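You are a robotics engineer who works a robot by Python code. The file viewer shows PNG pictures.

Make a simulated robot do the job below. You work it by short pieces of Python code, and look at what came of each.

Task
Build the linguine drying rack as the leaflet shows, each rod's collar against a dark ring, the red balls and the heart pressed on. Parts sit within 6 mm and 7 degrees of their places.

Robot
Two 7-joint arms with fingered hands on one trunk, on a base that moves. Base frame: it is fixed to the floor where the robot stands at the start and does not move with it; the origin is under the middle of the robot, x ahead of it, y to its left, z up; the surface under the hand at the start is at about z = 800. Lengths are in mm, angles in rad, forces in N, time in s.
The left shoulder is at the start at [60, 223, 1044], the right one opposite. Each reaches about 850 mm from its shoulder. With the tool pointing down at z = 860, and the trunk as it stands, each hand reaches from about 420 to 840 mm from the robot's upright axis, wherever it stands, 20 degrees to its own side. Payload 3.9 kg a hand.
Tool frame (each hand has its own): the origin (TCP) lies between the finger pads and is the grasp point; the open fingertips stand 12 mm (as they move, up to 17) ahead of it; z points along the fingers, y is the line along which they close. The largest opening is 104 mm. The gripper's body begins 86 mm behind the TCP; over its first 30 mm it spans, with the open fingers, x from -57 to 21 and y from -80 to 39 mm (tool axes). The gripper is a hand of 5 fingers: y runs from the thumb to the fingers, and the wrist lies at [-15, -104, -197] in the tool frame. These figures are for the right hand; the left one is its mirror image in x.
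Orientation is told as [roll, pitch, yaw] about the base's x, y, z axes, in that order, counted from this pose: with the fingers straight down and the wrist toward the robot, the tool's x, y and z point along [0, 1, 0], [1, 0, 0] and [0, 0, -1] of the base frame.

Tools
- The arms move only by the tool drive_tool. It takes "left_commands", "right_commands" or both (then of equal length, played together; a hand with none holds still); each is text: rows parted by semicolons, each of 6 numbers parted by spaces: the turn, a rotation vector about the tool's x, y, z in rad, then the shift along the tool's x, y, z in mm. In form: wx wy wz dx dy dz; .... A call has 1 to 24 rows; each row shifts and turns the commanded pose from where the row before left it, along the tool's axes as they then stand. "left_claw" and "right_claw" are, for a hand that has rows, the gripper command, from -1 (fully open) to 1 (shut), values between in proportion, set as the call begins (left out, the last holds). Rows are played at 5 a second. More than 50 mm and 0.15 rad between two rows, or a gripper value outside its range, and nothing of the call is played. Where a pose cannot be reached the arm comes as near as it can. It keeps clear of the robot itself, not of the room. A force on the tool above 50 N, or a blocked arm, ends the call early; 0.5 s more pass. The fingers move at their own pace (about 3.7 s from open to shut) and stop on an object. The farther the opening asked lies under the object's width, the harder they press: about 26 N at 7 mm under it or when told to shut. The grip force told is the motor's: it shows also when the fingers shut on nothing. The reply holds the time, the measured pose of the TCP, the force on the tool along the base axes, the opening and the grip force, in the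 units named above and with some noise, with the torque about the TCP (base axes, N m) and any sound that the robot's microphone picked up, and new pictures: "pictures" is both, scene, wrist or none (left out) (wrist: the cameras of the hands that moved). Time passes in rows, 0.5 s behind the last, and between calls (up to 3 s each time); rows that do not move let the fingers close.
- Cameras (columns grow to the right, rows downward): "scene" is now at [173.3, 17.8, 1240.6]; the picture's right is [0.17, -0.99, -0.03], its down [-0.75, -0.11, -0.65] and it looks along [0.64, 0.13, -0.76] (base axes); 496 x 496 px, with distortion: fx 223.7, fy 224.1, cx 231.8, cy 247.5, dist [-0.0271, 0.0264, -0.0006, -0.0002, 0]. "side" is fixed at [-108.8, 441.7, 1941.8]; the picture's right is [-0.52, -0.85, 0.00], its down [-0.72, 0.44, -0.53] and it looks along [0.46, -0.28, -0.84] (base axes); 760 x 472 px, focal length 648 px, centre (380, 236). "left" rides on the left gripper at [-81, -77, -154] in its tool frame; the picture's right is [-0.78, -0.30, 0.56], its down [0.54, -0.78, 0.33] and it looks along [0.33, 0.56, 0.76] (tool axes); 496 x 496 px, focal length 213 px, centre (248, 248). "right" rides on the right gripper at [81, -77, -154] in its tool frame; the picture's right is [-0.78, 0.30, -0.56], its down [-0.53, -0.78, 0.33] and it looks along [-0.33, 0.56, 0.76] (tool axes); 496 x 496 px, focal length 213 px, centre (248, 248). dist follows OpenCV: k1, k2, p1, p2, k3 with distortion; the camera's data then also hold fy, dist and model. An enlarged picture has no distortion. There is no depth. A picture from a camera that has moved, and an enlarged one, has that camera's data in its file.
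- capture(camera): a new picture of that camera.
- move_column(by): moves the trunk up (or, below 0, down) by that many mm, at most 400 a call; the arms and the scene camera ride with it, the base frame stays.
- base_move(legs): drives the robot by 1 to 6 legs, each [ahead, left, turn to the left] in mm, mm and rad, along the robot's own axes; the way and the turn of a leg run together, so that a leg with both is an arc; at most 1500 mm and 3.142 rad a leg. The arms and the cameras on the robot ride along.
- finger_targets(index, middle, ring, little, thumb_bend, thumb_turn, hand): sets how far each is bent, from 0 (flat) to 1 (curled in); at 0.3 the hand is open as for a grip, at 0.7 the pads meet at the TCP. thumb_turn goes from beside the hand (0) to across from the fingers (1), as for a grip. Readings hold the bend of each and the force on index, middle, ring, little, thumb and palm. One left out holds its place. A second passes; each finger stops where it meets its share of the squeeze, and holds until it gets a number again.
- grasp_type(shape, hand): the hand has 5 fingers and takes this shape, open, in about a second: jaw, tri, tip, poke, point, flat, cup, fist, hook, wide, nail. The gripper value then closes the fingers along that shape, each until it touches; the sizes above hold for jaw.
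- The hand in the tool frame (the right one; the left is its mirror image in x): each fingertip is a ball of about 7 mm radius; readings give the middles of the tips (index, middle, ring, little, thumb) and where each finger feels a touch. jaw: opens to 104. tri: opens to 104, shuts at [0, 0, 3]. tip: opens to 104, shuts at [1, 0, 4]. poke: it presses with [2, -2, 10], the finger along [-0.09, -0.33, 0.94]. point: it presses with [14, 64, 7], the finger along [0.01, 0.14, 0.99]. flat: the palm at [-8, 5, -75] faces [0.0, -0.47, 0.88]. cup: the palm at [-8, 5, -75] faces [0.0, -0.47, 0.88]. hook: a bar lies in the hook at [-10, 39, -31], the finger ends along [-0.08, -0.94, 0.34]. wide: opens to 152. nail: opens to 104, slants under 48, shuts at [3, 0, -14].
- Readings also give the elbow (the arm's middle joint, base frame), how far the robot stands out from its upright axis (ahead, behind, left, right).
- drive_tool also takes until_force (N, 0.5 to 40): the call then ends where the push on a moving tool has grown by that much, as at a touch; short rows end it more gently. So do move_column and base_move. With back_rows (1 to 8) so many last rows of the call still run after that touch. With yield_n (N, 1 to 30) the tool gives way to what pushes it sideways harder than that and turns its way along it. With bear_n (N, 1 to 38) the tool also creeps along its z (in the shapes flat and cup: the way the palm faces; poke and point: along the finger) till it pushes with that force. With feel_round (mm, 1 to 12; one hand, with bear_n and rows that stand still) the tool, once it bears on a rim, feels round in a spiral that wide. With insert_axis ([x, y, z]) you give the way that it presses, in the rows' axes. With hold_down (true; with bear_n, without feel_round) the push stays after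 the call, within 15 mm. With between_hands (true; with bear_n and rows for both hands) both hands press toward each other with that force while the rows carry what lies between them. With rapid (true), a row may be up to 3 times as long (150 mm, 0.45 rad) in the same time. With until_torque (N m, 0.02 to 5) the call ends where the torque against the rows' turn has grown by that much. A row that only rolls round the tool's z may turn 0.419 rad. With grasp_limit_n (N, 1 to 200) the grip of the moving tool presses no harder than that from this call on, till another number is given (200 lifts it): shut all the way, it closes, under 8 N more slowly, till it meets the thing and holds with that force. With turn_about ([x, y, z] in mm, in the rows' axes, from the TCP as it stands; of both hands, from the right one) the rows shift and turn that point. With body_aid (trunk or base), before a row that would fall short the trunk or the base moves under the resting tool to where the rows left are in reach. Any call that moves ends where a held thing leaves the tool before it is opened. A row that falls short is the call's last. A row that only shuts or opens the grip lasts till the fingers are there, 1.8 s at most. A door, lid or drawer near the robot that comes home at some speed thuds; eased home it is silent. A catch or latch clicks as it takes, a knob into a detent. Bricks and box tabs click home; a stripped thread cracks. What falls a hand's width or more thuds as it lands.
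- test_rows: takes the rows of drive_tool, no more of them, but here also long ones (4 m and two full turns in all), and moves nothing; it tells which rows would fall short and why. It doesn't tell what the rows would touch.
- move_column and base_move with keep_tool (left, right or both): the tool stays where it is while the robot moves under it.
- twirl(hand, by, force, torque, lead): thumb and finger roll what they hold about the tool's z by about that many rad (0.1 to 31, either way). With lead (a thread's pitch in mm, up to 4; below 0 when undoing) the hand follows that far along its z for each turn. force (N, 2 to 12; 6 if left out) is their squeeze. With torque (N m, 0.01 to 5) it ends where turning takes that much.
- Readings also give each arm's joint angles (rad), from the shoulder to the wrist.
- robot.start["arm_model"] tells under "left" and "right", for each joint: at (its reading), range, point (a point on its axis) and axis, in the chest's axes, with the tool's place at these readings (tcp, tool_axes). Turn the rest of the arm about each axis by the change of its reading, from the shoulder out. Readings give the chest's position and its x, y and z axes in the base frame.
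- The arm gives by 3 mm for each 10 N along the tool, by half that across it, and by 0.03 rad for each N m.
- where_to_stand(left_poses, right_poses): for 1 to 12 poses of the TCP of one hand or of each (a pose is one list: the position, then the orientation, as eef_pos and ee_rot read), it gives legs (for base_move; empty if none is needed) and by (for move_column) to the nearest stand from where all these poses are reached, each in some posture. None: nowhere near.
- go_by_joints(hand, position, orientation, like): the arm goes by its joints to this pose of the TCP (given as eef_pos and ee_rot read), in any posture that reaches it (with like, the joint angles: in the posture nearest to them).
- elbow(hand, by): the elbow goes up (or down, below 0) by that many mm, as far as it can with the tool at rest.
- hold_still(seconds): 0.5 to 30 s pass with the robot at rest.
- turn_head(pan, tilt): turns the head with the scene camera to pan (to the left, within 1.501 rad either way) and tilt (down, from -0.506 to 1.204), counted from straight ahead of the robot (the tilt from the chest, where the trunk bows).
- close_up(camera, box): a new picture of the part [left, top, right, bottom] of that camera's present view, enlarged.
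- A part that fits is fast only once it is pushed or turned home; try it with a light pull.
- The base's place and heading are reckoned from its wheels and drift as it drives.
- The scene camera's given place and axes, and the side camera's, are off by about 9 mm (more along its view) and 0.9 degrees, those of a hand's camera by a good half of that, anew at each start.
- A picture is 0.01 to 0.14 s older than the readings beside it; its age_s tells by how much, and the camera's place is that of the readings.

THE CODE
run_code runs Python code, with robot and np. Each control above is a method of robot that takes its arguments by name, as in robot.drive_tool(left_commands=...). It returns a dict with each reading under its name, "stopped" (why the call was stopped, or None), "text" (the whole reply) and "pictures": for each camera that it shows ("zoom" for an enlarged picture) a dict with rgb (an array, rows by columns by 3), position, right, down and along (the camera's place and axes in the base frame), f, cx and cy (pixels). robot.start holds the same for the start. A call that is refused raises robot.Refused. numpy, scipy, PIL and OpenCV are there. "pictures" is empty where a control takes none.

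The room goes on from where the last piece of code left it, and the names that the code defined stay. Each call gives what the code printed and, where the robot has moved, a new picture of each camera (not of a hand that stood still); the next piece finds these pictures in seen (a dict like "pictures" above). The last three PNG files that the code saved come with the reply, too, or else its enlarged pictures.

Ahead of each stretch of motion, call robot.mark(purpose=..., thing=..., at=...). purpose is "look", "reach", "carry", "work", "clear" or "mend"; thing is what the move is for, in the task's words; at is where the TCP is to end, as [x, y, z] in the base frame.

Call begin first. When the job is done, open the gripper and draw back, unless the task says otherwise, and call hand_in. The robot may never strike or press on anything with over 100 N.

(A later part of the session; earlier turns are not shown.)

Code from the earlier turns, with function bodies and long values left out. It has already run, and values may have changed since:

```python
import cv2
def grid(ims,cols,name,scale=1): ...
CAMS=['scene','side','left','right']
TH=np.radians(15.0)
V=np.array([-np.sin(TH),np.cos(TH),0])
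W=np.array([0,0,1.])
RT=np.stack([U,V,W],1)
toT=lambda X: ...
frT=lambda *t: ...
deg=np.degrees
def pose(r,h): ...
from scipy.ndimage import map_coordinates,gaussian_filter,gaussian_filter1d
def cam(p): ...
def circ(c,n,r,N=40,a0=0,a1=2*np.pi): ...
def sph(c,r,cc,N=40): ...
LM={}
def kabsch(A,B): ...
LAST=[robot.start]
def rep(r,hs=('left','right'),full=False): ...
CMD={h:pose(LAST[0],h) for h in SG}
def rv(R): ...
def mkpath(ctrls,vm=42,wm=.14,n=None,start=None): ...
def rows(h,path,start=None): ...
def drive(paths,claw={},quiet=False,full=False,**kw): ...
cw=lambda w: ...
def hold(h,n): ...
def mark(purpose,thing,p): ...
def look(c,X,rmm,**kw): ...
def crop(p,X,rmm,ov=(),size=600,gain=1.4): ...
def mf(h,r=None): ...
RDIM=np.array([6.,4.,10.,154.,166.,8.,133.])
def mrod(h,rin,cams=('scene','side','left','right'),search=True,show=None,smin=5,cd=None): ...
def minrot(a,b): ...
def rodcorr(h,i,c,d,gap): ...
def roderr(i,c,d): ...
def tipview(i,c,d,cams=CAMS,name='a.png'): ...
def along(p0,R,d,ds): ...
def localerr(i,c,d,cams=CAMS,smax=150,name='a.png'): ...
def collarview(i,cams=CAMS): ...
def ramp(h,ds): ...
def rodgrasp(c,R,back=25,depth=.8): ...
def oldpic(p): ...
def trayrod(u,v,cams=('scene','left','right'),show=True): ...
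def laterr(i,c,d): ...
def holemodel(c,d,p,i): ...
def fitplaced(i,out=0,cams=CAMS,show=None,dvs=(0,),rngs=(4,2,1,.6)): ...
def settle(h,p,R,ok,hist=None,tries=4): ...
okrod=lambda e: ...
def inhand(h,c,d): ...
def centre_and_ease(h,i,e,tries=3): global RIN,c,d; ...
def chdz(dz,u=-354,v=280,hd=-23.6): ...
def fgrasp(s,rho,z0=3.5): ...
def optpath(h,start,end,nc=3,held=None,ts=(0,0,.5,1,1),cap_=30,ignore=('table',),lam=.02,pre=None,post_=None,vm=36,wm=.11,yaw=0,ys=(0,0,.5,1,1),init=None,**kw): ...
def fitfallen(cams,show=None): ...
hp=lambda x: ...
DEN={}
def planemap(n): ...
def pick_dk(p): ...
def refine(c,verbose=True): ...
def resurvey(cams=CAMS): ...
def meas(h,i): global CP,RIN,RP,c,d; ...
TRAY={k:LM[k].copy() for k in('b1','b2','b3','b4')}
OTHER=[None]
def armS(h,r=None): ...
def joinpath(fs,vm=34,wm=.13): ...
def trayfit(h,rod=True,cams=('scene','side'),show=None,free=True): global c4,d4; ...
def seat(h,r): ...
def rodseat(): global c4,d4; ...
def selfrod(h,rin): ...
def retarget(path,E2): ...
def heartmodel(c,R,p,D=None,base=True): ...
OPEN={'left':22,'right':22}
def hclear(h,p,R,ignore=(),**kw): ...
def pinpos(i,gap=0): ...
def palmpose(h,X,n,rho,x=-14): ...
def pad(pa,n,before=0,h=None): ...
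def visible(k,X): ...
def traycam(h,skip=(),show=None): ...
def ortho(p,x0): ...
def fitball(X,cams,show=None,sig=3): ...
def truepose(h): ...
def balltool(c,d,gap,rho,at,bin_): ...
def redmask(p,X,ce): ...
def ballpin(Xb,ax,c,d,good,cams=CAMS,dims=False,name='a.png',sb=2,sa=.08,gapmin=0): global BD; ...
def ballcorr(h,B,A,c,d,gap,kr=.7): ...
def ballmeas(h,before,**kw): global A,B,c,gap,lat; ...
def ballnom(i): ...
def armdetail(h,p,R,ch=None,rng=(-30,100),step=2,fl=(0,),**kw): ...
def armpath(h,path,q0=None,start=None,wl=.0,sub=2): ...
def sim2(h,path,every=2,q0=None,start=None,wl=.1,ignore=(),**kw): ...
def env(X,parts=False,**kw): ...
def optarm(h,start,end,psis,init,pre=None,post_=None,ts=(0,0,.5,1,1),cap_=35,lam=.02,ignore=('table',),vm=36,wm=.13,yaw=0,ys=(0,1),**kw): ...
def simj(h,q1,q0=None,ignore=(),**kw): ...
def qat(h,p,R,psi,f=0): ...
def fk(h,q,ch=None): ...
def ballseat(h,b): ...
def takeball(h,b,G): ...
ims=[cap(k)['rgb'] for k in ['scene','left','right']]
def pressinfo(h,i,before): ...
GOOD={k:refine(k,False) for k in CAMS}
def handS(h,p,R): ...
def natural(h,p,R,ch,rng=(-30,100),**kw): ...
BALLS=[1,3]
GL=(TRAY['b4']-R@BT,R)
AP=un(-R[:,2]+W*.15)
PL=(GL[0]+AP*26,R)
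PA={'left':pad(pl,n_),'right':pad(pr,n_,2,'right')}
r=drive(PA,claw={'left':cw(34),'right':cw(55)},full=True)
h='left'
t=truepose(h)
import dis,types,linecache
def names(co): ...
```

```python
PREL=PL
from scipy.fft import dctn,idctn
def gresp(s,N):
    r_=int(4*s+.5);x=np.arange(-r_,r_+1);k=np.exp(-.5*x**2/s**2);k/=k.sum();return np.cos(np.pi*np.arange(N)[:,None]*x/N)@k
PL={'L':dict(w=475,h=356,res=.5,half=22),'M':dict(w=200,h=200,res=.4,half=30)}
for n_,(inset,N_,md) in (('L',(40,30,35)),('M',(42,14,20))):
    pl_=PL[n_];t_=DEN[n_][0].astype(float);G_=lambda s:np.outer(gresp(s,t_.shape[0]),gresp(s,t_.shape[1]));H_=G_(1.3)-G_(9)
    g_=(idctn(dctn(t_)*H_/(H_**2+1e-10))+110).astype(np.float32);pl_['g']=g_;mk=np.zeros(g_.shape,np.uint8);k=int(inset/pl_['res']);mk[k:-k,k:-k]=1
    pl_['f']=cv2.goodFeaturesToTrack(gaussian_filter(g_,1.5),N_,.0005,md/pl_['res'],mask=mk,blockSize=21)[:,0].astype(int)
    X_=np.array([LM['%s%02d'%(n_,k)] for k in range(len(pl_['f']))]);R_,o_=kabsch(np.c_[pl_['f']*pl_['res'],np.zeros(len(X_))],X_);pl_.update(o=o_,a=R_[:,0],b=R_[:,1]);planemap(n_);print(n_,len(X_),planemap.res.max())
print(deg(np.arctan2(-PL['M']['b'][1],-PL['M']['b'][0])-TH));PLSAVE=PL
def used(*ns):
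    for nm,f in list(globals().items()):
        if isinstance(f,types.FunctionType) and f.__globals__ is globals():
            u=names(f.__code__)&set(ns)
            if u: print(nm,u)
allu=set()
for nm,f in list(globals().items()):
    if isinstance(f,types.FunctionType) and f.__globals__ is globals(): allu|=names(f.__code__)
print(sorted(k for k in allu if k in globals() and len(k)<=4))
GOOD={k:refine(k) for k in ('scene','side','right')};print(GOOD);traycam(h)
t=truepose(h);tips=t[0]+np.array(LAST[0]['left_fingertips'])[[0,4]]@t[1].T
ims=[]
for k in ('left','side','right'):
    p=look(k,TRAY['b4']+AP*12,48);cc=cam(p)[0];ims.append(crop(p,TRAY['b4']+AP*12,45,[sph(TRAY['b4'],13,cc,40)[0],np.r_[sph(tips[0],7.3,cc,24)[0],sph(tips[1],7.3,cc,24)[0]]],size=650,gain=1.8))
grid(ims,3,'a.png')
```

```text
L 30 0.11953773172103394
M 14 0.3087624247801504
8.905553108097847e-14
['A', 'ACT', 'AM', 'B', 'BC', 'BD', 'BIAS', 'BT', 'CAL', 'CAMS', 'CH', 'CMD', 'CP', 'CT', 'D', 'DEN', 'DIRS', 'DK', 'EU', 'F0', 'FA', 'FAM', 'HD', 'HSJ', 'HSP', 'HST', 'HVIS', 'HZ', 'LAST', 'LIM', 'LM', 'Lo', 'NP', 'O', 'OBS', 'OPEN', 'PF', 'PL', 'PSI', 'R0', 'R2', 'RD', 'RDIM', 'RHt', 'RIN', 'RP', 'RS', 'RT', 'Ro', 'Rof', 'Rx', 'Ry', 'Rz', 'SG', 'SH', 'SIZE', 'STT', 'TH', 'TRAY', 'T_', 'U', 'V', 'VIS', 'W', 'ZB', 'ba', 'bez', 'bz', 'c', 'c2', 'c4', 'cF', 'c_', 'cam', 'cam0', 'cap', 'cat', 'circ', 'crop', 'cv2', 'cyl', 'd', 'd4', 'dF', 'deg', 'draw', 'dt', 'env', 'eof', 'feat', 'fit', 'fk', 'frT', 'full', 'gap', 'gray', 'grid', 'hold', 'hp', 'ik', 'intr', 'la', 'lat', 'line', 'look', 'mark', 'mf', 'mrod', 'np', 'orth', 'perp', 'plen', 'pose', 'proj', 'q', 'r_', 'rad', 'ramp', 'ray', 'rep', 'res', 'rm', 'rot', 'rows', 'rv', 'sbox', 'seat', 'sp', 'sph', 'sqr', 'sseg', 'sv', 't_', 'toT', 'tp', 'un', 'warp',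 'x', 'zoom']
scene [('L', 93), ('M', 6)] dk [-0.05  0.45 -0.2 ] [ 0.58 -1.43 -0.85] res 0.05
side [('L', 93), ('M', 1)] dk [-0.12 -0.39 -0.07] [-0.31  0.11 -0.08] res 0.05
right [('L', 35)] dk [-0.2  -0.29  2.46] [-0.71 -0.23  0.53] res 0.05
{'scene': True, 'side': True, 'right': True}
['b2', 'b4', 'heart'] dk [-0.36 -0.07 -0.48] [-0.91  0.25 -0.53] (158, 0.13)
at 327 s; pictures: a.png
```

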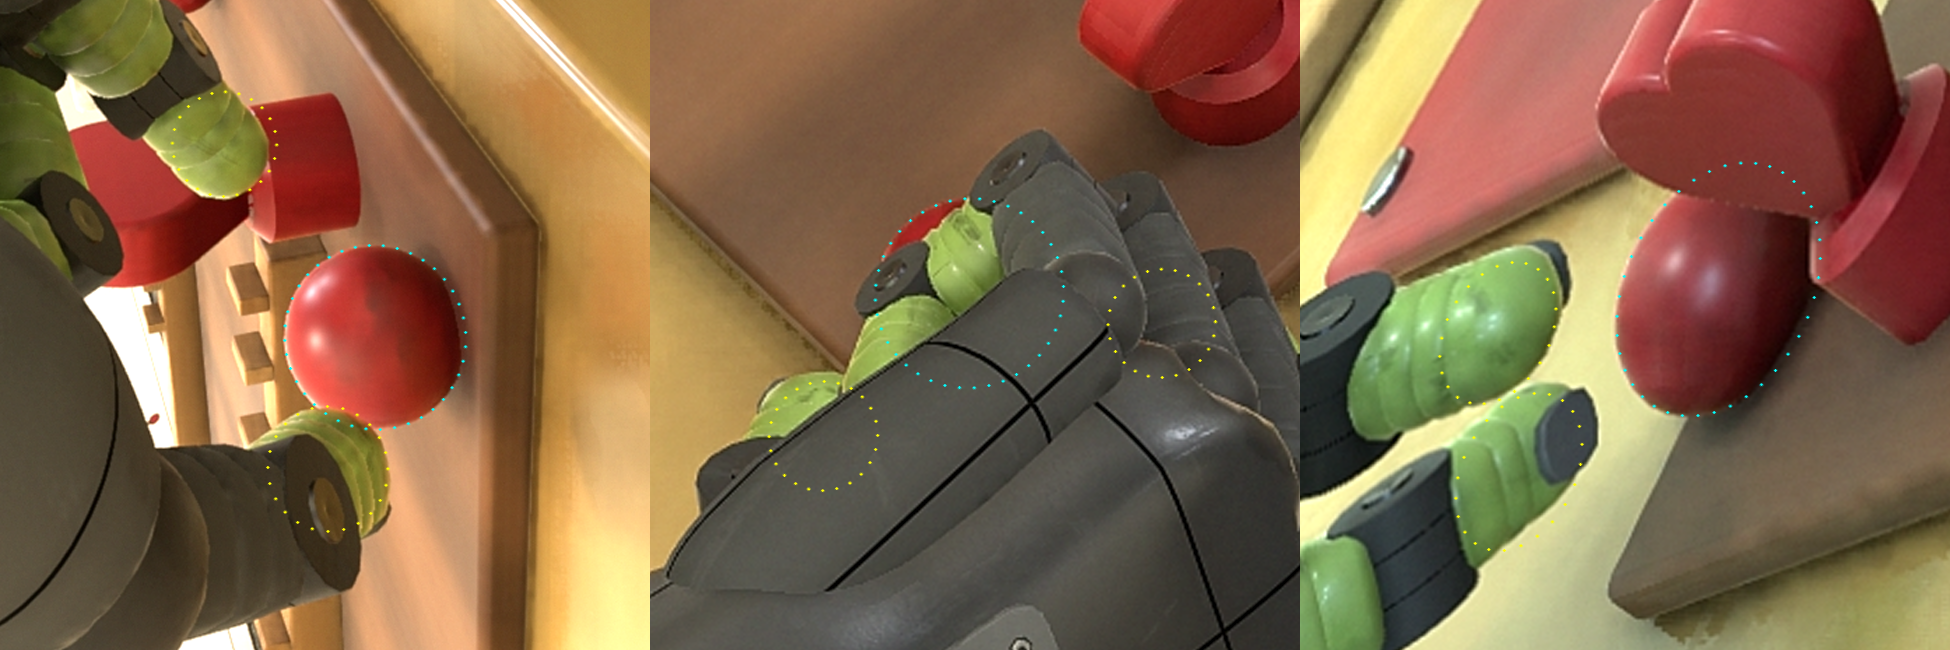

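```python
used('t_','r_','x','q','res','D')
BTP=np.array([-.5,0,3.5]);R=GL[1];res0=truepose(h)[0]-CMD[h][0];tgt=TRAY['b4']-R@BTP-res0*.7+W*.3
r=drive(mkpath({h:[(tgt+AP*12+W*2,R),(tgt,R)]},n=5),full=True)
def pinchview(b='b4',X=None,cams=('left','right')):
    traycam(h,skip=() if X is None else (b,));refine('right',False);X=TRAY[b] if X is None else X
    t=truepose(h);tips=t[0]+np.array(LAST[0][h+'_fingertips'])[[0,4]]@t[1].T;print('in hand',(X-t[0])@t[1],'tips z',tips[:,2]);ims=[]
    for k in cams:
        p=look(k,X,38);cc=cam(p)[0];ims.append(crop(p,X,35,[sph(X,13,cc,40)[0],np.r_[sph(tips[0],7.3,cc,24)[0],sph(tips[1],7.3,cc,24)[0]]],size=800,gain=1.8))
    grid(ims,2,'a.png')
pinchview()
```

```text
handS {'r_'}
lookat {'r_'}
fit {'x', 'q', 'D', 'r_'}
survey {'q'}
ba {'r_'}
plen {'r_'}
rs {'r_'}
mpost {'q'}
funpath {'r_'}
mrod {'q'}
searchrod {'r_'}
localerr {'q'}
trayrod {'q'}
fitplaced {'q'}
optpath {'x', 'r_'}
fitfallen {'q'}
planemap {'res'}
refine {'x', 'r_'}
armS {'r_'}
joinpath {'r_'}
trayfit {'q'}
selfrod {'q'}
traycam {'q'}
fitball {'q'}
ballseat {'q'}
ballpin {'q', 'r_'}
armdetail {'r_'}
sim2 {'r_'}
optarm {'x', 'r_'}
_handS {'r_'}
G_ {'t_'}
left err T [-1.33 -0.3  -1.  ] deg [ 0.07 -0.09  0.34]
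t 328.2 stopped: None []
left T [-106.93  477.58  820.6 ] rot [ 0.89 -0.07 -1.79] F [ 0.96 -0.67 -0.2 ] M [-0.01 -0.01 -0.01] w 33.4 g 0.0 
   q [-1.059, -0.012, 0.841, 1.958, 1.895, -1.377, -2.95] ff [0.0, 0.1, 0.0, 0.0, 0.0, 0.0]
   tips [[-1.0, 24.0, 3.8], [9.4, -4.4, -46.9], [26.1, -6.6, -54.5], [35.8, -7.4, -60.6], [-0.1, -23.9, 3.0]] []
['b4', 'heart'] dk [ 1.11  0.19 -0.58] [-0.18 -0.63  0.05] (113, 0.1)
in hand [-0.4   0.51  4.1 ] tips z [819.44 817.29]
at 328 s; pictures: scene, left, side, a.png
```

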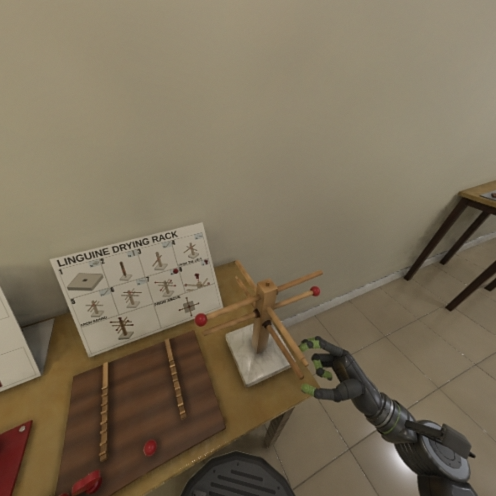

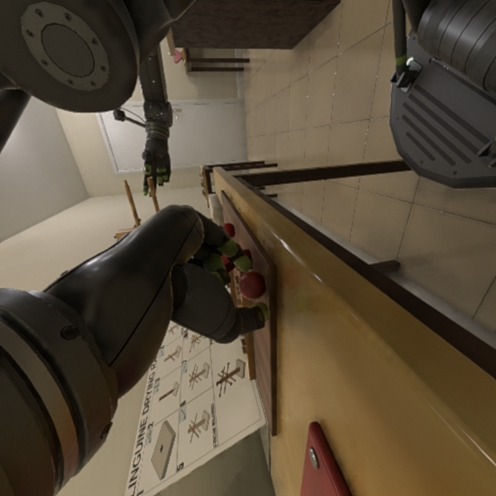

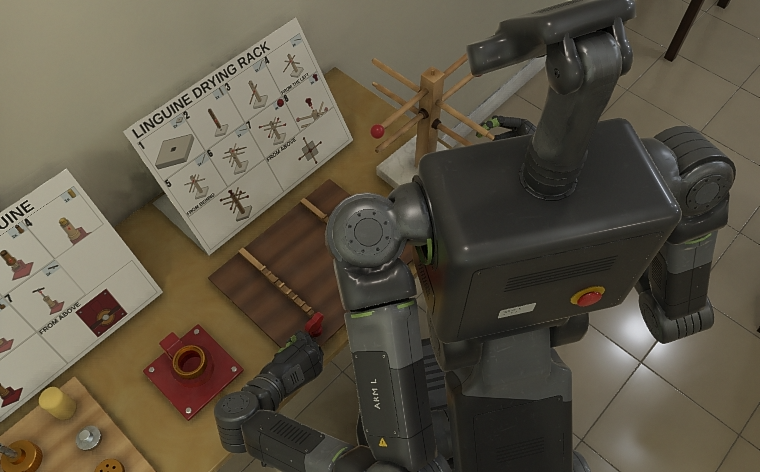

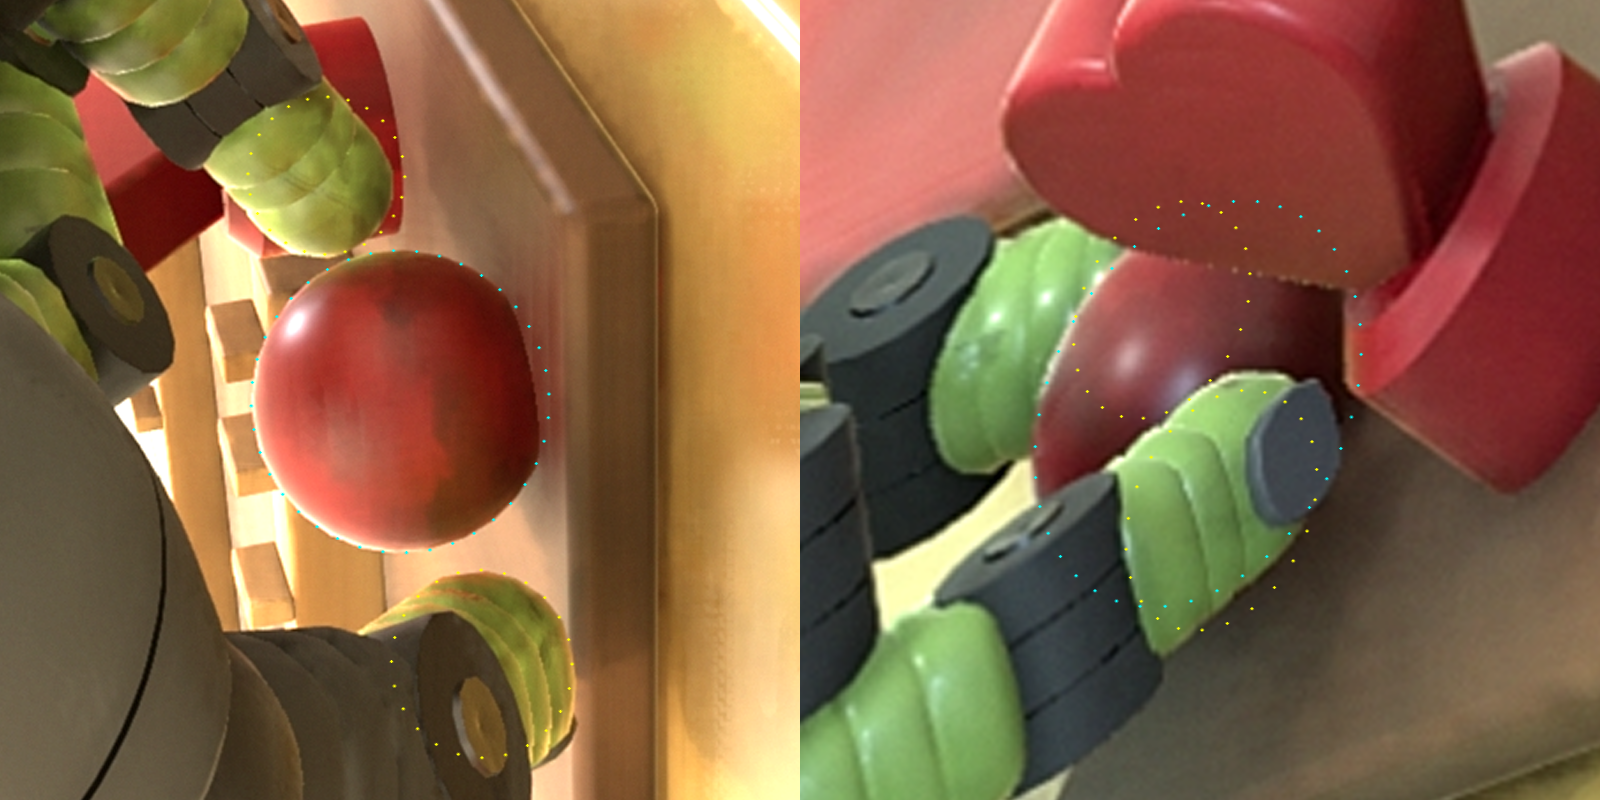

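```python
r=drive({h:hold(h,3)},claw={h:1},grasp_limit_n=6,full=True);print(seat(h,r))
a,Xb=ballseat(h,'b4');pinchview(X=Xb)
```

```text
left err T [-1.55 -1.48 -1.  ] deg [ 0.07 -0.09  0.34]
t 330.0 stopped: None []
left T [-107.14  476.39  820.6 ] rot [ 0.89 -0.07 -1.79] F [0.17 0.26 0.4 ] M [ 0.01  0.01 -0.03] w 18.4 g 6.4 
   q [-1.059, -0.014, 0.84, 1.96, 1.895, -1.377, -2.95] ff [6.1, 0.0, 0.1, 0.1, 6.1, 0.0]
   tips [[0.0, 16.2, 3.7], [8.2, -2.8, -53.9], [25.3, -6.8, -62.4], [35.8, -8.6, -67.9], [0.2, -18.6, 2.9]] [('left_touch', [[-0.6, 10.7, 3.8], None, None, None, [-0.6, -13.6, 2.6]])]
([0.1, None, -0.3], [3.8, None, 2.6])
['heart'] dk [-1.05 -1.4  -1.13] [ 0.33 -0.82  0.56] (56, 0.26)
moved [ 0.29 -3.32  0.02] (58, 0.23)
in hand [1.08 0.42 6.29] true [-109.48  476.62  821.17] read [-107.14  476.39  820.6 ] cmd [-105.6   477.87  821.6 ] F [-0.01 -0.07  0.18]
['heart'] dk [-0.96 -1.49 -1.41] [ 0.33 -0.74  0.29] (57, 0.21)
in hand [1.31 0.55 6.46] tips z [819.84 818.19]
at 330 s; pictures: scene, left, side, a.png
```

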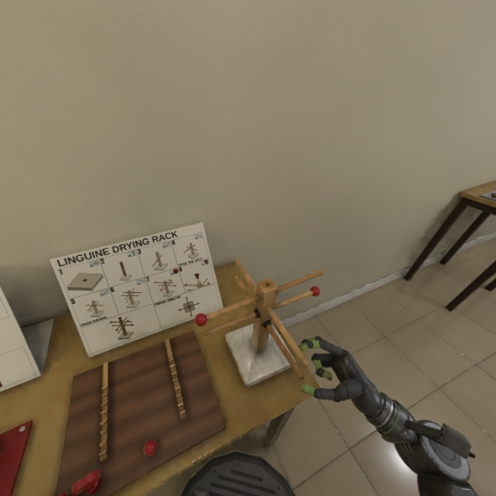

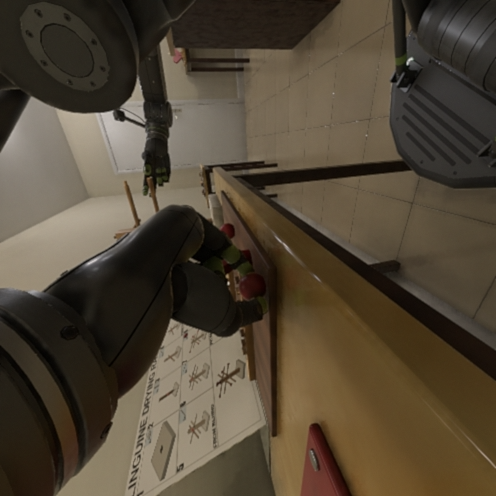

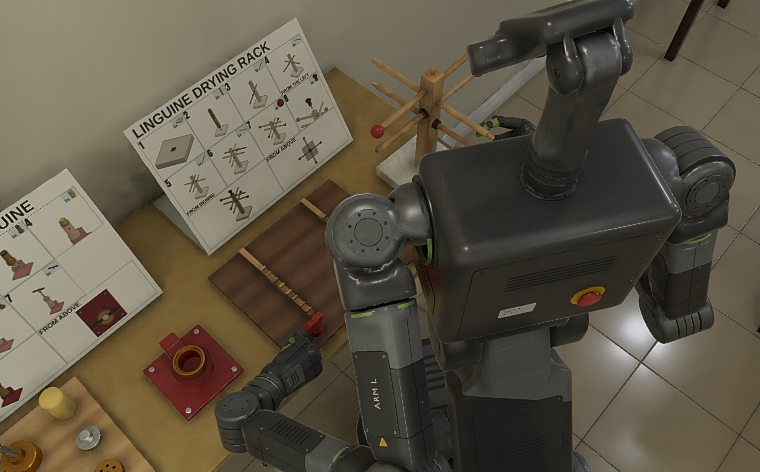

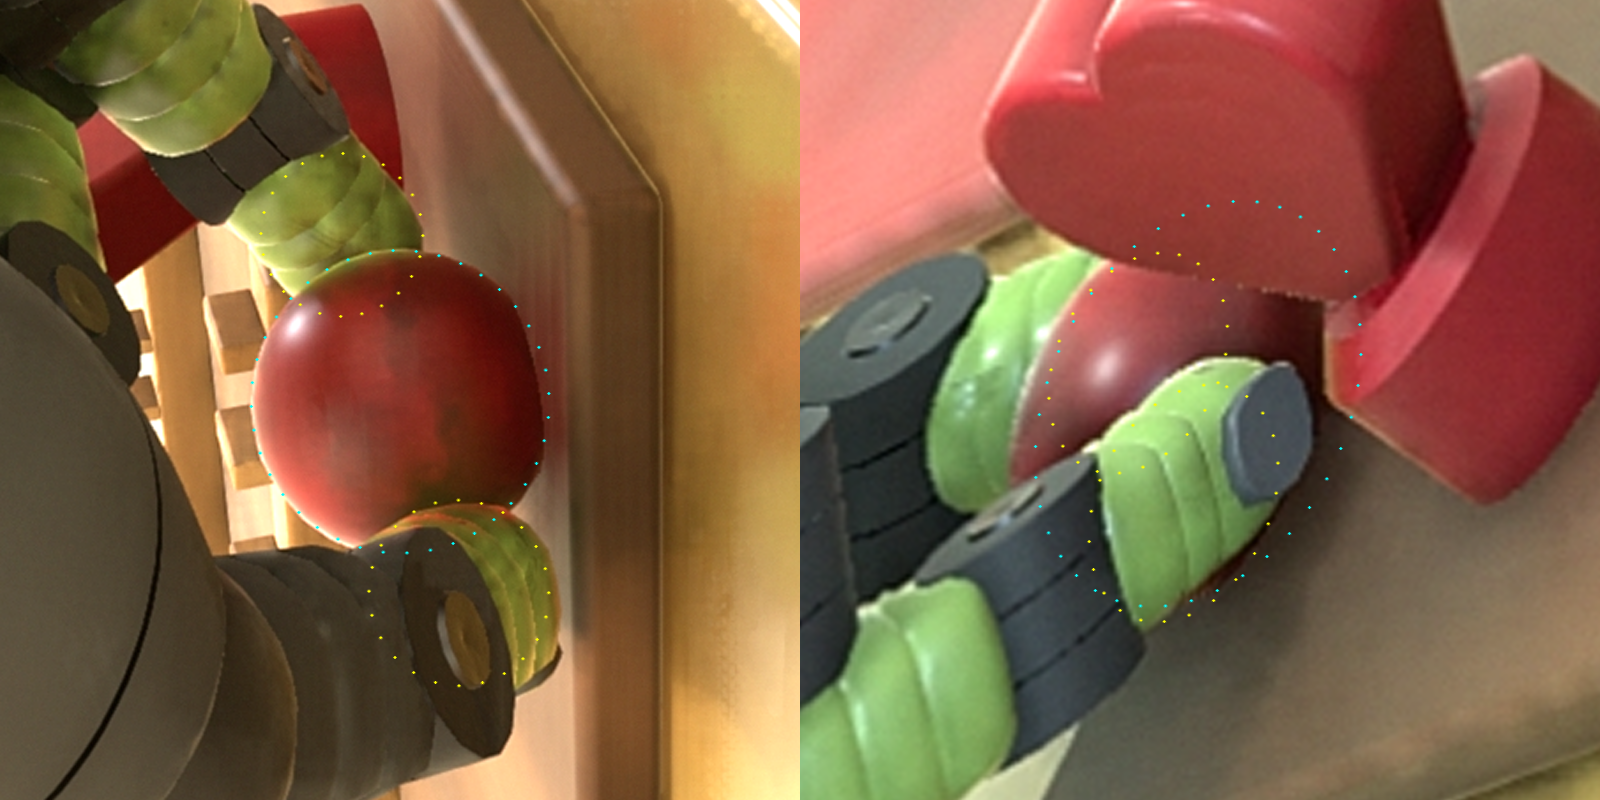

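```python
AT=pose(LAST[0],h)[1].T@-W;BIN=np.array([-.6,-1.3,3.1]);print(AT);OPEN['left']=19;B4=TRAY.pop('b4')
GOOD={k:refine(k,False) for k in ('scene','side','right')}
c,d=fitplaced(0,0,['scene','side','right']);print(RDIM)
tail=c-d*RDIM[6];t=truepose('right');th=np.array(LAST[0]['right_fingertips'][4]);thw=t[0]+t[1]@th;print('thumb rel tail',(thw-tail)@RT,th,(t[0]-CMD['right'][0])@RT)
ims=[]
for k in ('scene','right'):
    p=look(k,tail-d*8,32);cc=cam(p)[0];ims.append(crop(p,tail-d*8,28,[circ(tail,d,5,24)[0],sph(thw,7.3,cc,24)[0]],size=800,gain=1.8))
grid(ims,2,'a.png')
E=balltool(c,d,12,-7,AT,BIN);OTHER[0]=None
path=optarm(h,CMD[h],E,[85,70,50,45,45],[frT(np.array(x,float)) for x in [(-100,470,1000),(130,300,1100),(210,80,1060)]],pre=AP*50+W*25,post_=d*32+V*12+W*6,balls=BALLS,ts=(0,0,.3,.8,1,1),vm=34,wm=.12)
print(len(path));sim2(h,path,wl=.3,balls=BALLS,ignore=('table',))
```

```text
[-0.78 -0.07  0.63]
rod 1 out 0.4 centre [-0.23 -0.6 ] tip off [ 3.41 -0.07] (363, 0.26)
[  6.    4.   10.  154.  166.    7.6 132.5]
thumb rel tail [-19.22   4.93  -0.83] [ -0.4 -36.8   2.8] [ 1.08  0.48 -0.7 ]
ctrl [[71.0, 706.0, 982.0], [20.0, -170.0, 805.0], [39.0, 541.0, 1033.0]]
22
0 [-108.  485.  836.] [-1.02 -0.04  0.93  1.98  1.87 -1.47 -2.89] psi 81 jm 0.11 arm press 66 self 139 hand heart 16 
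2 [-70. 494. 882.] [-0.96  0.05  1.07  2.11  1.84 -1.53 -2.5 ] psi 70 jm 0.19 arm press 93 self 147 hand heart 32 
4 [-29. 448. 901.] [-0.83  0.17  1.    2.27  1.65 -1.51 -2.01] psi 57 jm 0.24 arm press 119 self 150 hand heart 60 
6 [ -1. 390. 910.] [-0.66  0.33  0.82  2.35  1.46 -1.51 -1.53] psi 49 jm 0.16 arm press 123 self 169 hand rail 71 
8 [ 24. 330. 919.] [-0.43  0.54  0.54  2.33  1.33 -1.53 -1.06] psi 45 jm 0.19 arm press 99 self 186 hand rail 103 
10 [ 49. 276. 933.] [-0.11  0.7   0.23  2.19  1.33 -1.57 -0.67] psi 44 jm 0.32 arm press 50 self 189 hand rod2 89 
12 [ 76. 231. 950.] [ 0.24  0.74 -0.05  1.97  1.4  -1.63 -0.43] psi 44 jm 0.38 arm press 64 self 233 hand rod2 72 
14 [112. 182. 971.] [ 0.57  0.7  -0.3   1.67  1.48 -1.67 -0.28] psi 44 jm 0.34 arm leaf 106 self 260 hand leaf 86 
16 [144. 126. 982.] [ 0.82  0.6  -0.49  1.35  1.51 -1.67 -0.25] psi 44 jm 0.34 arm leaf 70 self 258 hand leaf 54 
18 [167.  65. 984.] [ 1.02  0.45 -0.63  1.    1.52 -1.64 -0.3 ] psi 44 jm 0.37 arm leaf 48 self 252 hand leaf 29 
20 [177.  13. 981.] [ 1.17  0.28 -0.72  0.66  1.52 -1.59 -0.4 ] psi 44 jm 0.41 arm leaf 37 self 245 hand rod1 16 
21 [173.   4. 979.] [ 1.18  0.26 -0.74  0.63  1.53 -1.58 -0.4 ] psi 45 jm 0.43 arm leaf 36 self 244 hand rod1 15
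at 330 s; pictures: a.png
```

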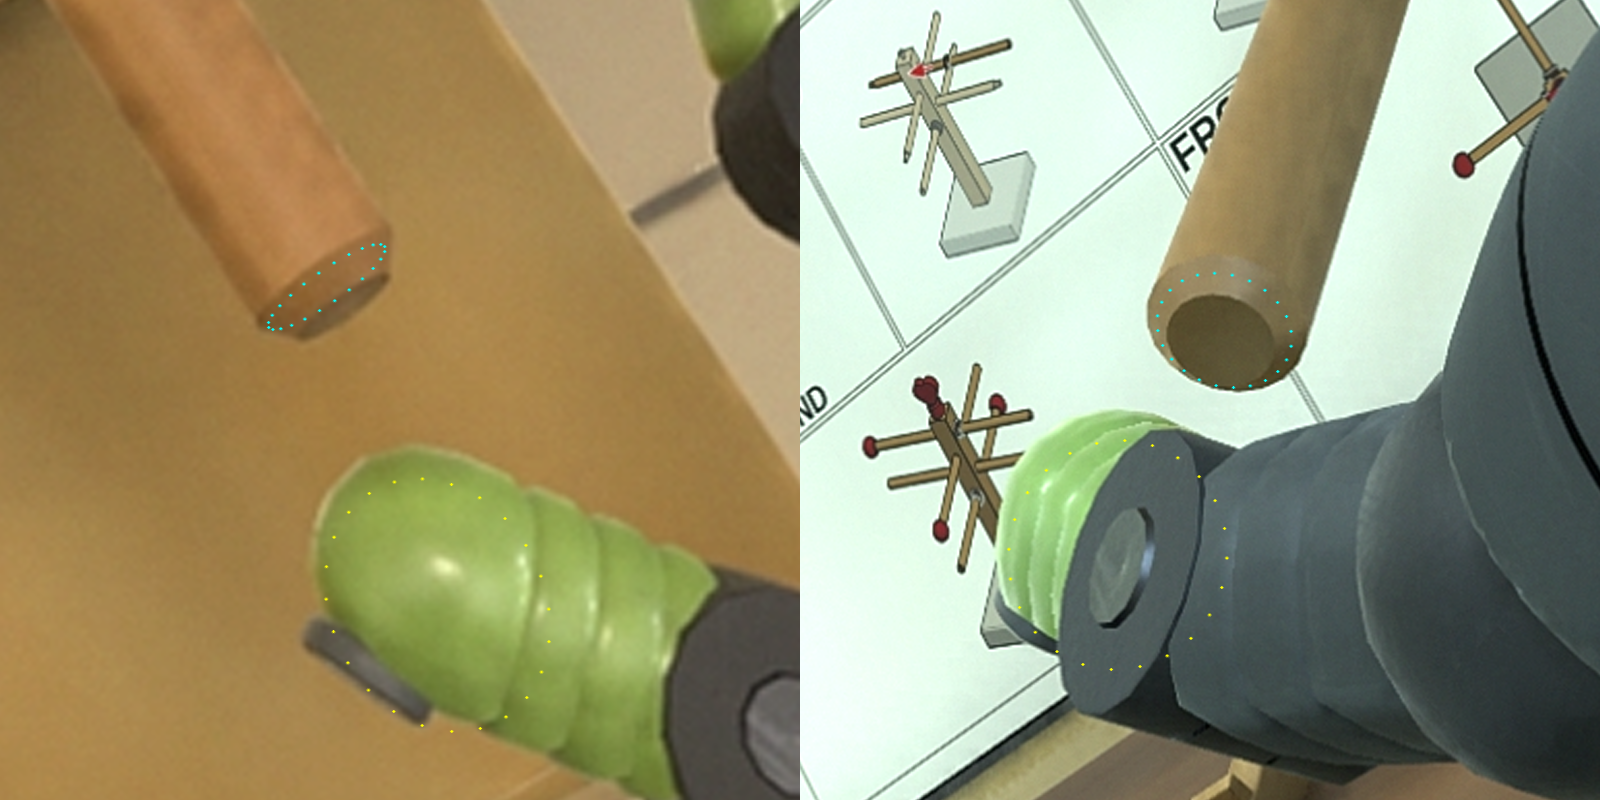

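```python
print([round(hclear(h,*p_,ignore=('table',),balls=BALLS)[0]) for p_ in path])
ER=(CMD['right'][0]+RT@np.array([7.0,-4.4,.8]),CMD['right'][1]);prr=pad(mkpath({'right':[ER]},n=5)['right'],len(path),len(path)-5,'right')
tx=robot.test_rows(left_commands=rows(h,path))['text'];print(tx[:200])
if tx.startswith('every row'):
    mark('carry','red ball',ballnom(0)[0]-E[1]@BIN)
    r=drive({h:path,'right':prr},full=True);print(seat(h,r))
    GOOD={k:refine(k,False) for k in CAMS};print(GOOD)
    t=truepose(h);print('true',toT(t[0]));Xb=t[0]+t[1]@BIN
    B,A,c,gap,lat=ballpin(Xb,t[1]@AT,c,d,GOOD);print('in hand',(B-t[0])@t[1],A@t[1])
```

```text
[16, 27, 32, 43, 60, 66, 71, 86, 103, 93, 89, 75, 72, 81, 86, 69, 54, 41, 29, 18, 16, 15]
every row is in reach
left fingertips at the last pose, as now bent (base frame): [[771.0, -71.0, 974.0], [806.0, -45.0, 1017.0], [821.0, -34.0, 1014.0], [832.0, -28.0, 1012.0], [759.0, -38.0, 980.0]]
left err T [-0.94  1.25 -0.5 ] deg [-0.12 -0.36 -0.  ]
right err T [ 0.05 -0.59  0.63] deg [ 0.06  0.29 -0.04]
t 335.7 stopped: None []
left T [172.39   5.06 978.7 ] rot [-0.66  0.17 -1.21] F [-0.11  0.34 -0.3 ] M [-0.01  0.01  0.01] w 18.5 g 6.1 
   q [1.096, 0.229, -0.499, 0.745, 1.312, -1.658, -0.354] ff [6.1, 0.0, 0.0, 0.0, 6.2, 0.1]
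   tips [[0.0, 16.2, 3.7], [7.8, -2.1, -59.0], [25.2, -4.6, -66.2], [37.1, -4.6, -71.4], [0.2, -18.6, 2.9]] [('left_touch', [[-0.4, 11.3, 3.9], None, None, None, [0.4, -13.8, 2.7]])]
right T [-131.89  -24.36  988.1 ] rot [ 1.63 -0.25 -0.21] F [ 0.53 -0.35  0.3 ] M [-0.02 -0.   -0.02] w 55.2 g 0.0 
   q [-0.295, 0.234, 0.031, 1.95, 1.988, -0.997, -0.201] ff [0.1, 0.1, 0.0, 0.0, 0.0, 0.1]
   tips [[9.2, 33.7, 3.4], [-8.2, 34.5, 4.1], [-24.6, -6.6, -55.8], [-35.9, -8.5, -60.3], [-0.4, -36.8, 2.8]] []
([0.2, None, -0.2], [3.9, None, 2.7])
{'scene': True, 'side': True, 'left': True, 'right': True}
true [172.82   5.94 979.9 ]
gap 10.9 mouth off axis [-0.06  1.83  0.19] tilt [-0.    0.12  1.84] (456, 0.18) cam shifts [-0.01  0.04  0.08  0.01 -0.1   0.02 -0.02 -0.  ]
in hand [-0.47 -1.39  3.57] [-0.79 -0.04  0.62]
at 336 s; pictures: scene, right, left, side, a.png
```

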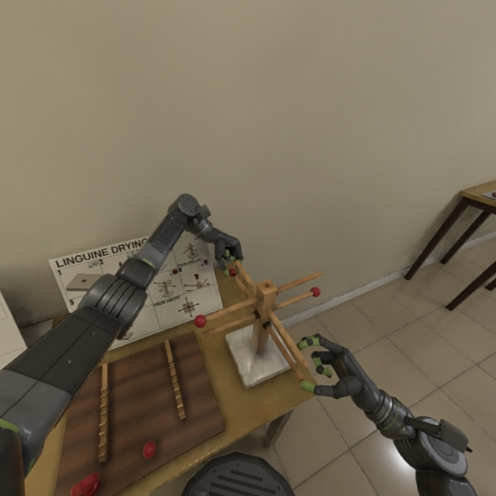

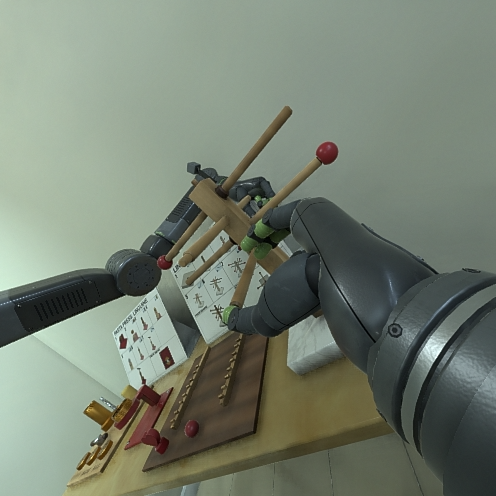

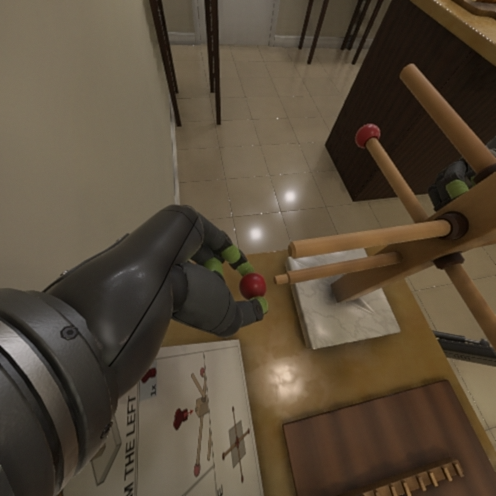

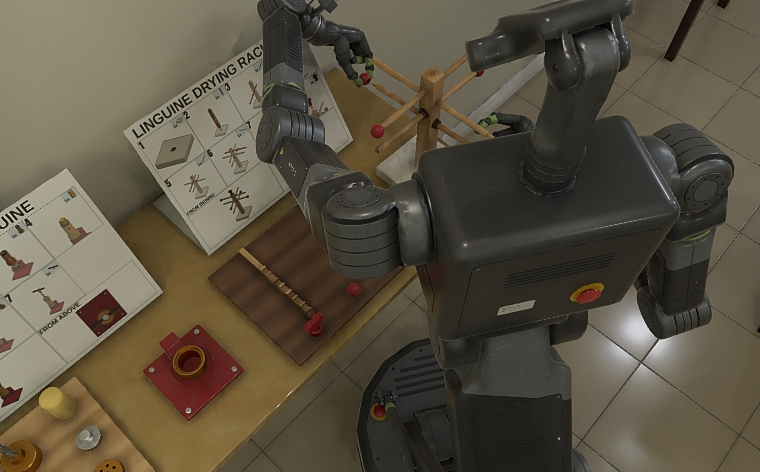

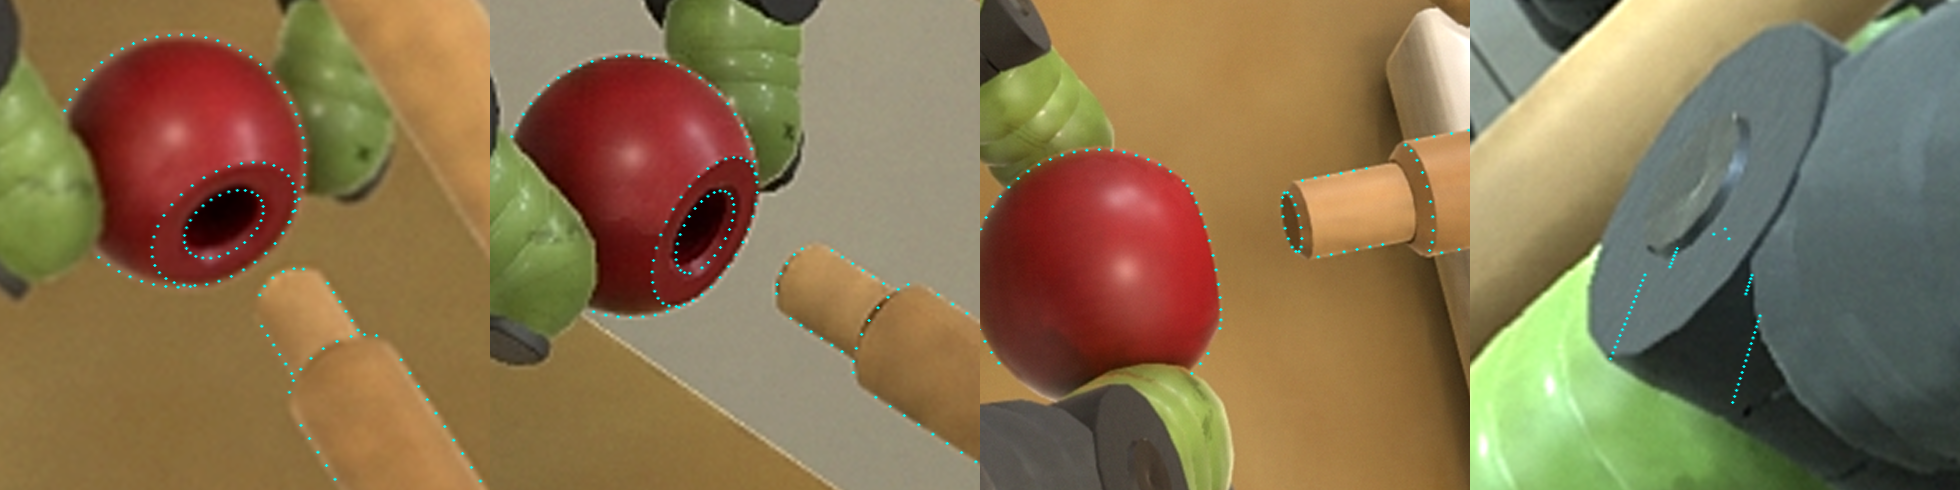

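```python
BC=['scene','side','left']
before=CMD[h];E=ballcorr(h,B,A,c,d,2.0)
r=drive(mkpath({h:[E]},n=3),full=True)
pressinfo(h,0,before)
tail=c-d*134.3;ims=[]
for k in ('scene','right'):
    p=look(k,tail-d*4,26);ims.append(crop(p,tail-d*4,22,[circ(tail,d,4,24)[0]],size=600,gain=1.8))
grid(ims,2,'b.png')
```

```text
left err T [-1.19 -0.38  0.36] deg [-0.13 -0.21 -0.08]
t 336.8 stopped: None []
left T [163.22   1.02 979.4 ] rot [-0.66  0.17 -1.23] F [-0.61 -0.35  1.2 ] M [-0.01  0.01 -0.01] w 18.5 g 5.7 
   q [1.089, 0.22, -0.504, 0.763, 1.314, -1.669, -0.351] ff [6.1, 0.0, 0.0, 0.0, 6.0, 0.1]
   tips [[0.0, 16.2, 3.7], [7.8, -2.1, -59.0], [25.2, -4.6, -66.2], [37.1, -4.6, -71.4], [0.2, -18.6, 2.9]] [('left_touch', [[-0.3, 10.8, 3.7], None, None, None, [0.2, -12.8, 2.9]])]
gap 2.8 mouth off axis [ 0.04 -1.13 -0.19] tilt [-0.01  0.18  0.82] (393, 0.15) cam shifts [-0.06  0.03  0.1  -0.   -0.07  0.02]
in hand [-0.53 -1.21  3.75] out 0.8 ([0.0, None, 0.0], [3.7, None, 2.9])
at 337 s; pictures: scene, left, side, a.png, b.png
```

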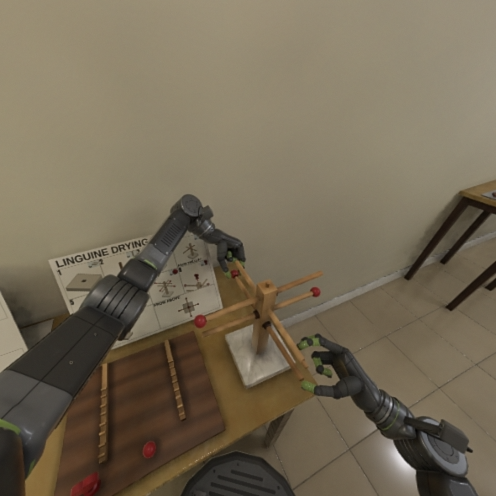

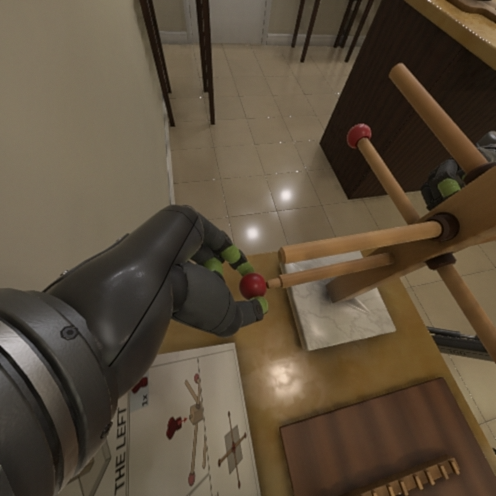

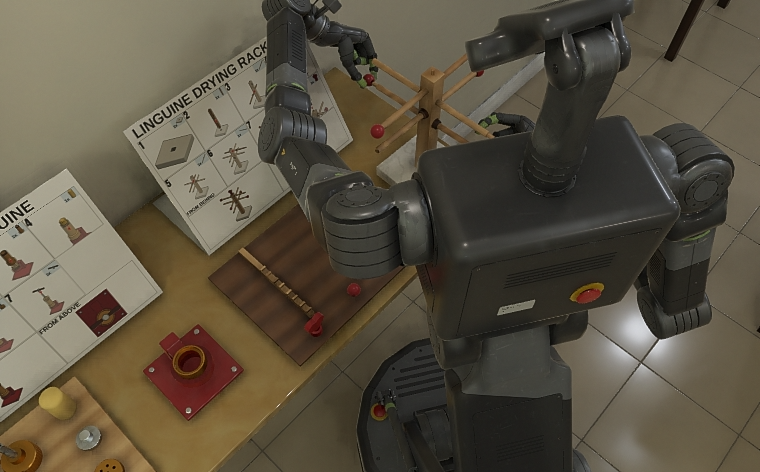

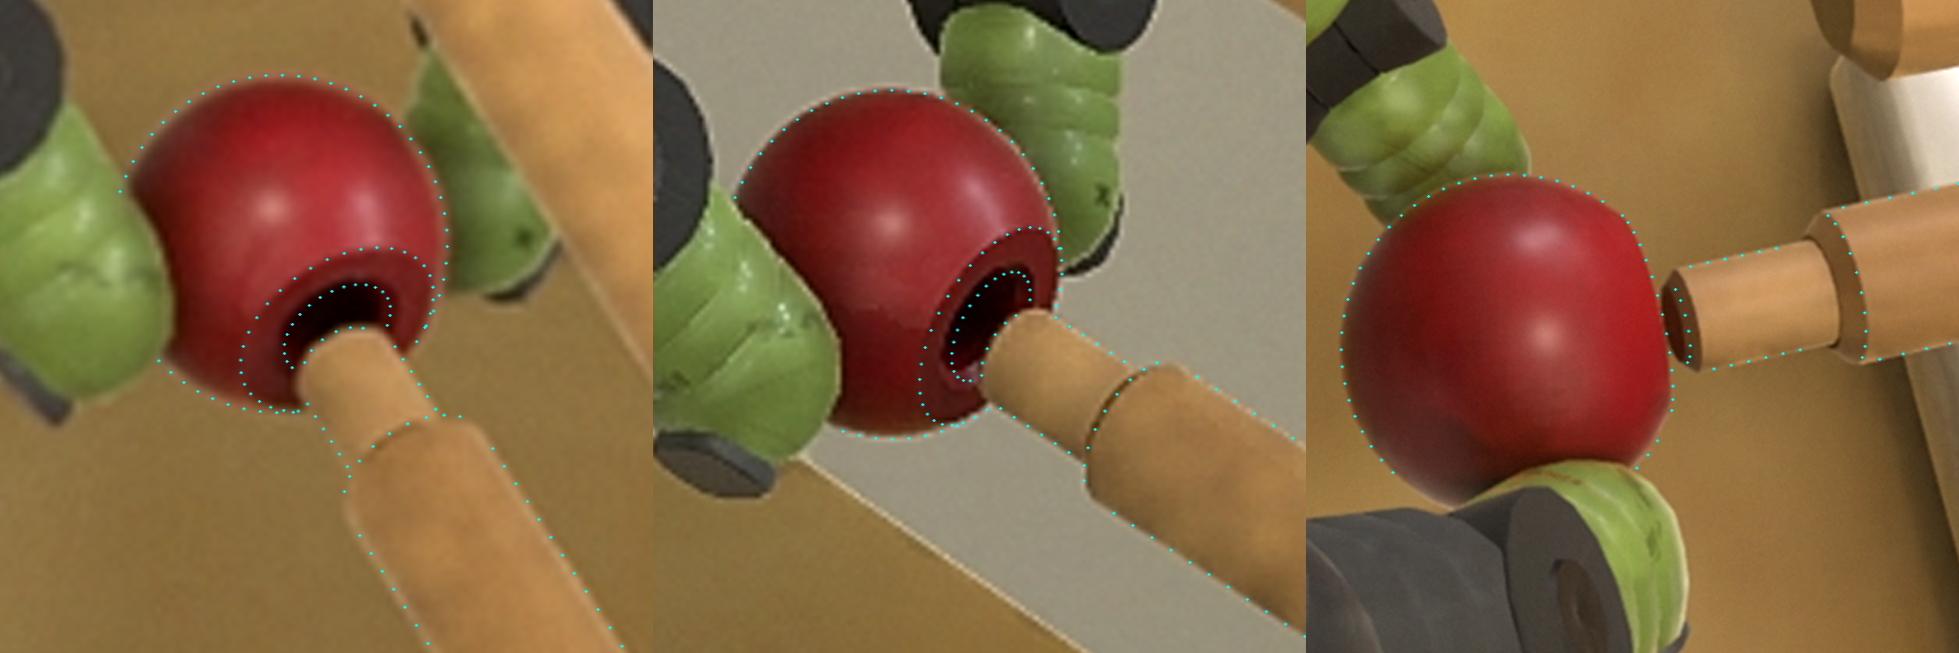

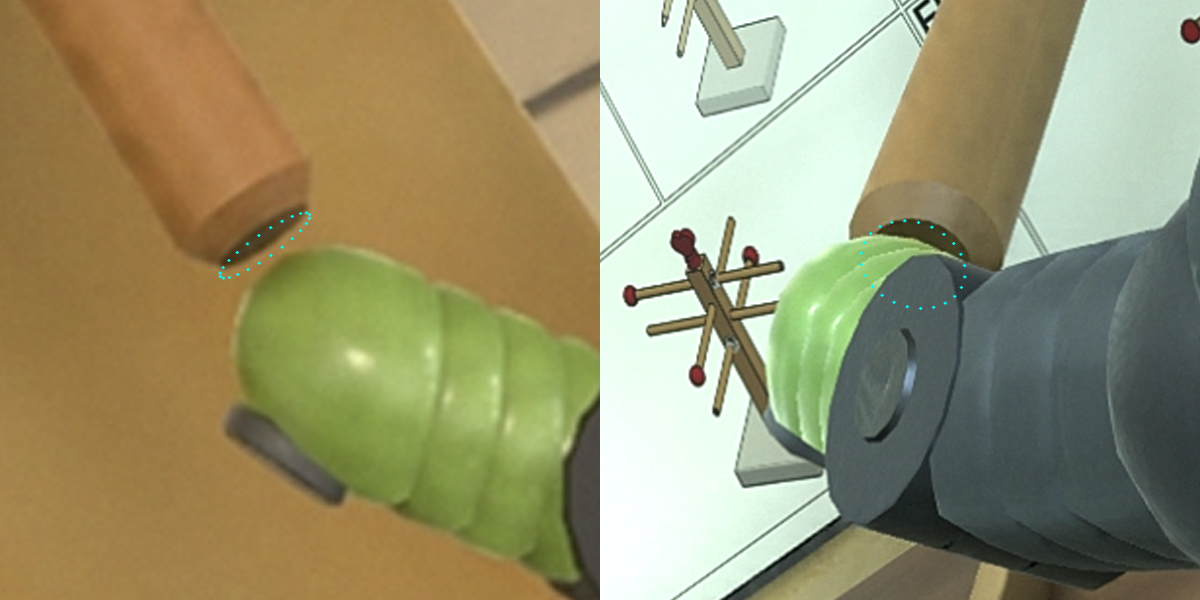

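```python
def centre_and_slip(h,i,tol=.55):
    for k in range(3):
        if np.linalg.norm(lat)<tol: break
        before=CMD[h];r=drive({h:ramp(h,[-lat*.8-d*np.clip(gap-1.2,0,3)])},quiet=True);pressinfo(h,i,before)
    if np.linalg.norm(lat)>=tol: return False
    mark('work','red ball',CMD[h][0]-d*(12+gap))
    before=CMD[h];L_=gap+4.5;r=drive({h:ramp(h,[-lat*.5-d*x*L_ for x in (.2,.45,.72,1)])},until_force=3,full=True);pressinfo(h,i,before);return True
print(centre_and_slip(h,0),mf('right'),LAST[0]['right_finger forces'])
```

```text
gap 0.8 mouth off axis [ 0.01 -0.23 -1.17] tilt [ 0.18 -5.58  0.27] (349, 0.19) cam shifts [-0.08 -0.07  0.09  0.13 -0.07 -0.06]
in hand [-0.22 -0.93  4.14] out 1.0 ([0.3, None, 0.5], [4.0, None, 3.4])
gap 1.5 mouth off axis [ 0.02 -0.58 -0.52] tilt [ 0.26 -8.13 -1.05] (356, 0.19) cam shifts [-0.08 -0.07  0.18  0.06 -0.07  0.06]
in hand [-0.26 -0.89  3.64] out 0.8 ([-0.4, None, -0.5], [3.3, None, 2.4])
gap 1.7 mouth off axis [ 0.02 -0.49 -0.09] tilt [ 0.25 -7.89  2.17] (346, 0.18) cam shifts [-0.03 -0.    0.08  0.03 -0.06  0.01]
in hand [-0.32 -0.85  3.41] out 1.0 ([-0.7, None, -0.7], [3.0, None, 2.9])
left err T [-2.29 -1.19 -0.29] deg [-0.01 -0.26 -0.03]
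t 339.5 stopped: None []
left T [153.99   1.75 980.3 ] rot [-0.66  0.18 -1.23] F [-0.56  0.98 -0.1 ] M [0.01 0.04 0.  ] w 19.4 g 5.9 
   q [1.054, 0.232, -0.499, 0.841, 1.316, -1.674, -0.307] ff [6.2, 0.0, 0.0, 0.1, 6.4, 0.0]
   tips [[0.0, 16.2, 3.7], [7.8, -2.1, -59.0], [25.2, -4.6, -66.2], [37.1, -4.6, -71.4], [1.1, -19.0, 3.6]] [('left_touch', [[0.7, 10.9, 2.8], None, None, None, [1.0, -12.4, 2.5]])]
gap -5.3 mouth off axis [ 0.   -0.05  0.08] tilt [ 0.03 -0.88 -1.35] (322, 0.16) cam shifts [-0.07  0.03  0.12  0.02 -0.1   0.  ]
in hand [ 0.   -0.72  3.44] out 1.0 ([-0.9, None, -1.1], [2.8, None, 2.5])
True [-0.28 -0.65 -0.1 ] [0.0, 0.0, 0.1, 0.1, 0.1, 0.0]
at 340 s; pictures: scene, left, side, a.png
```

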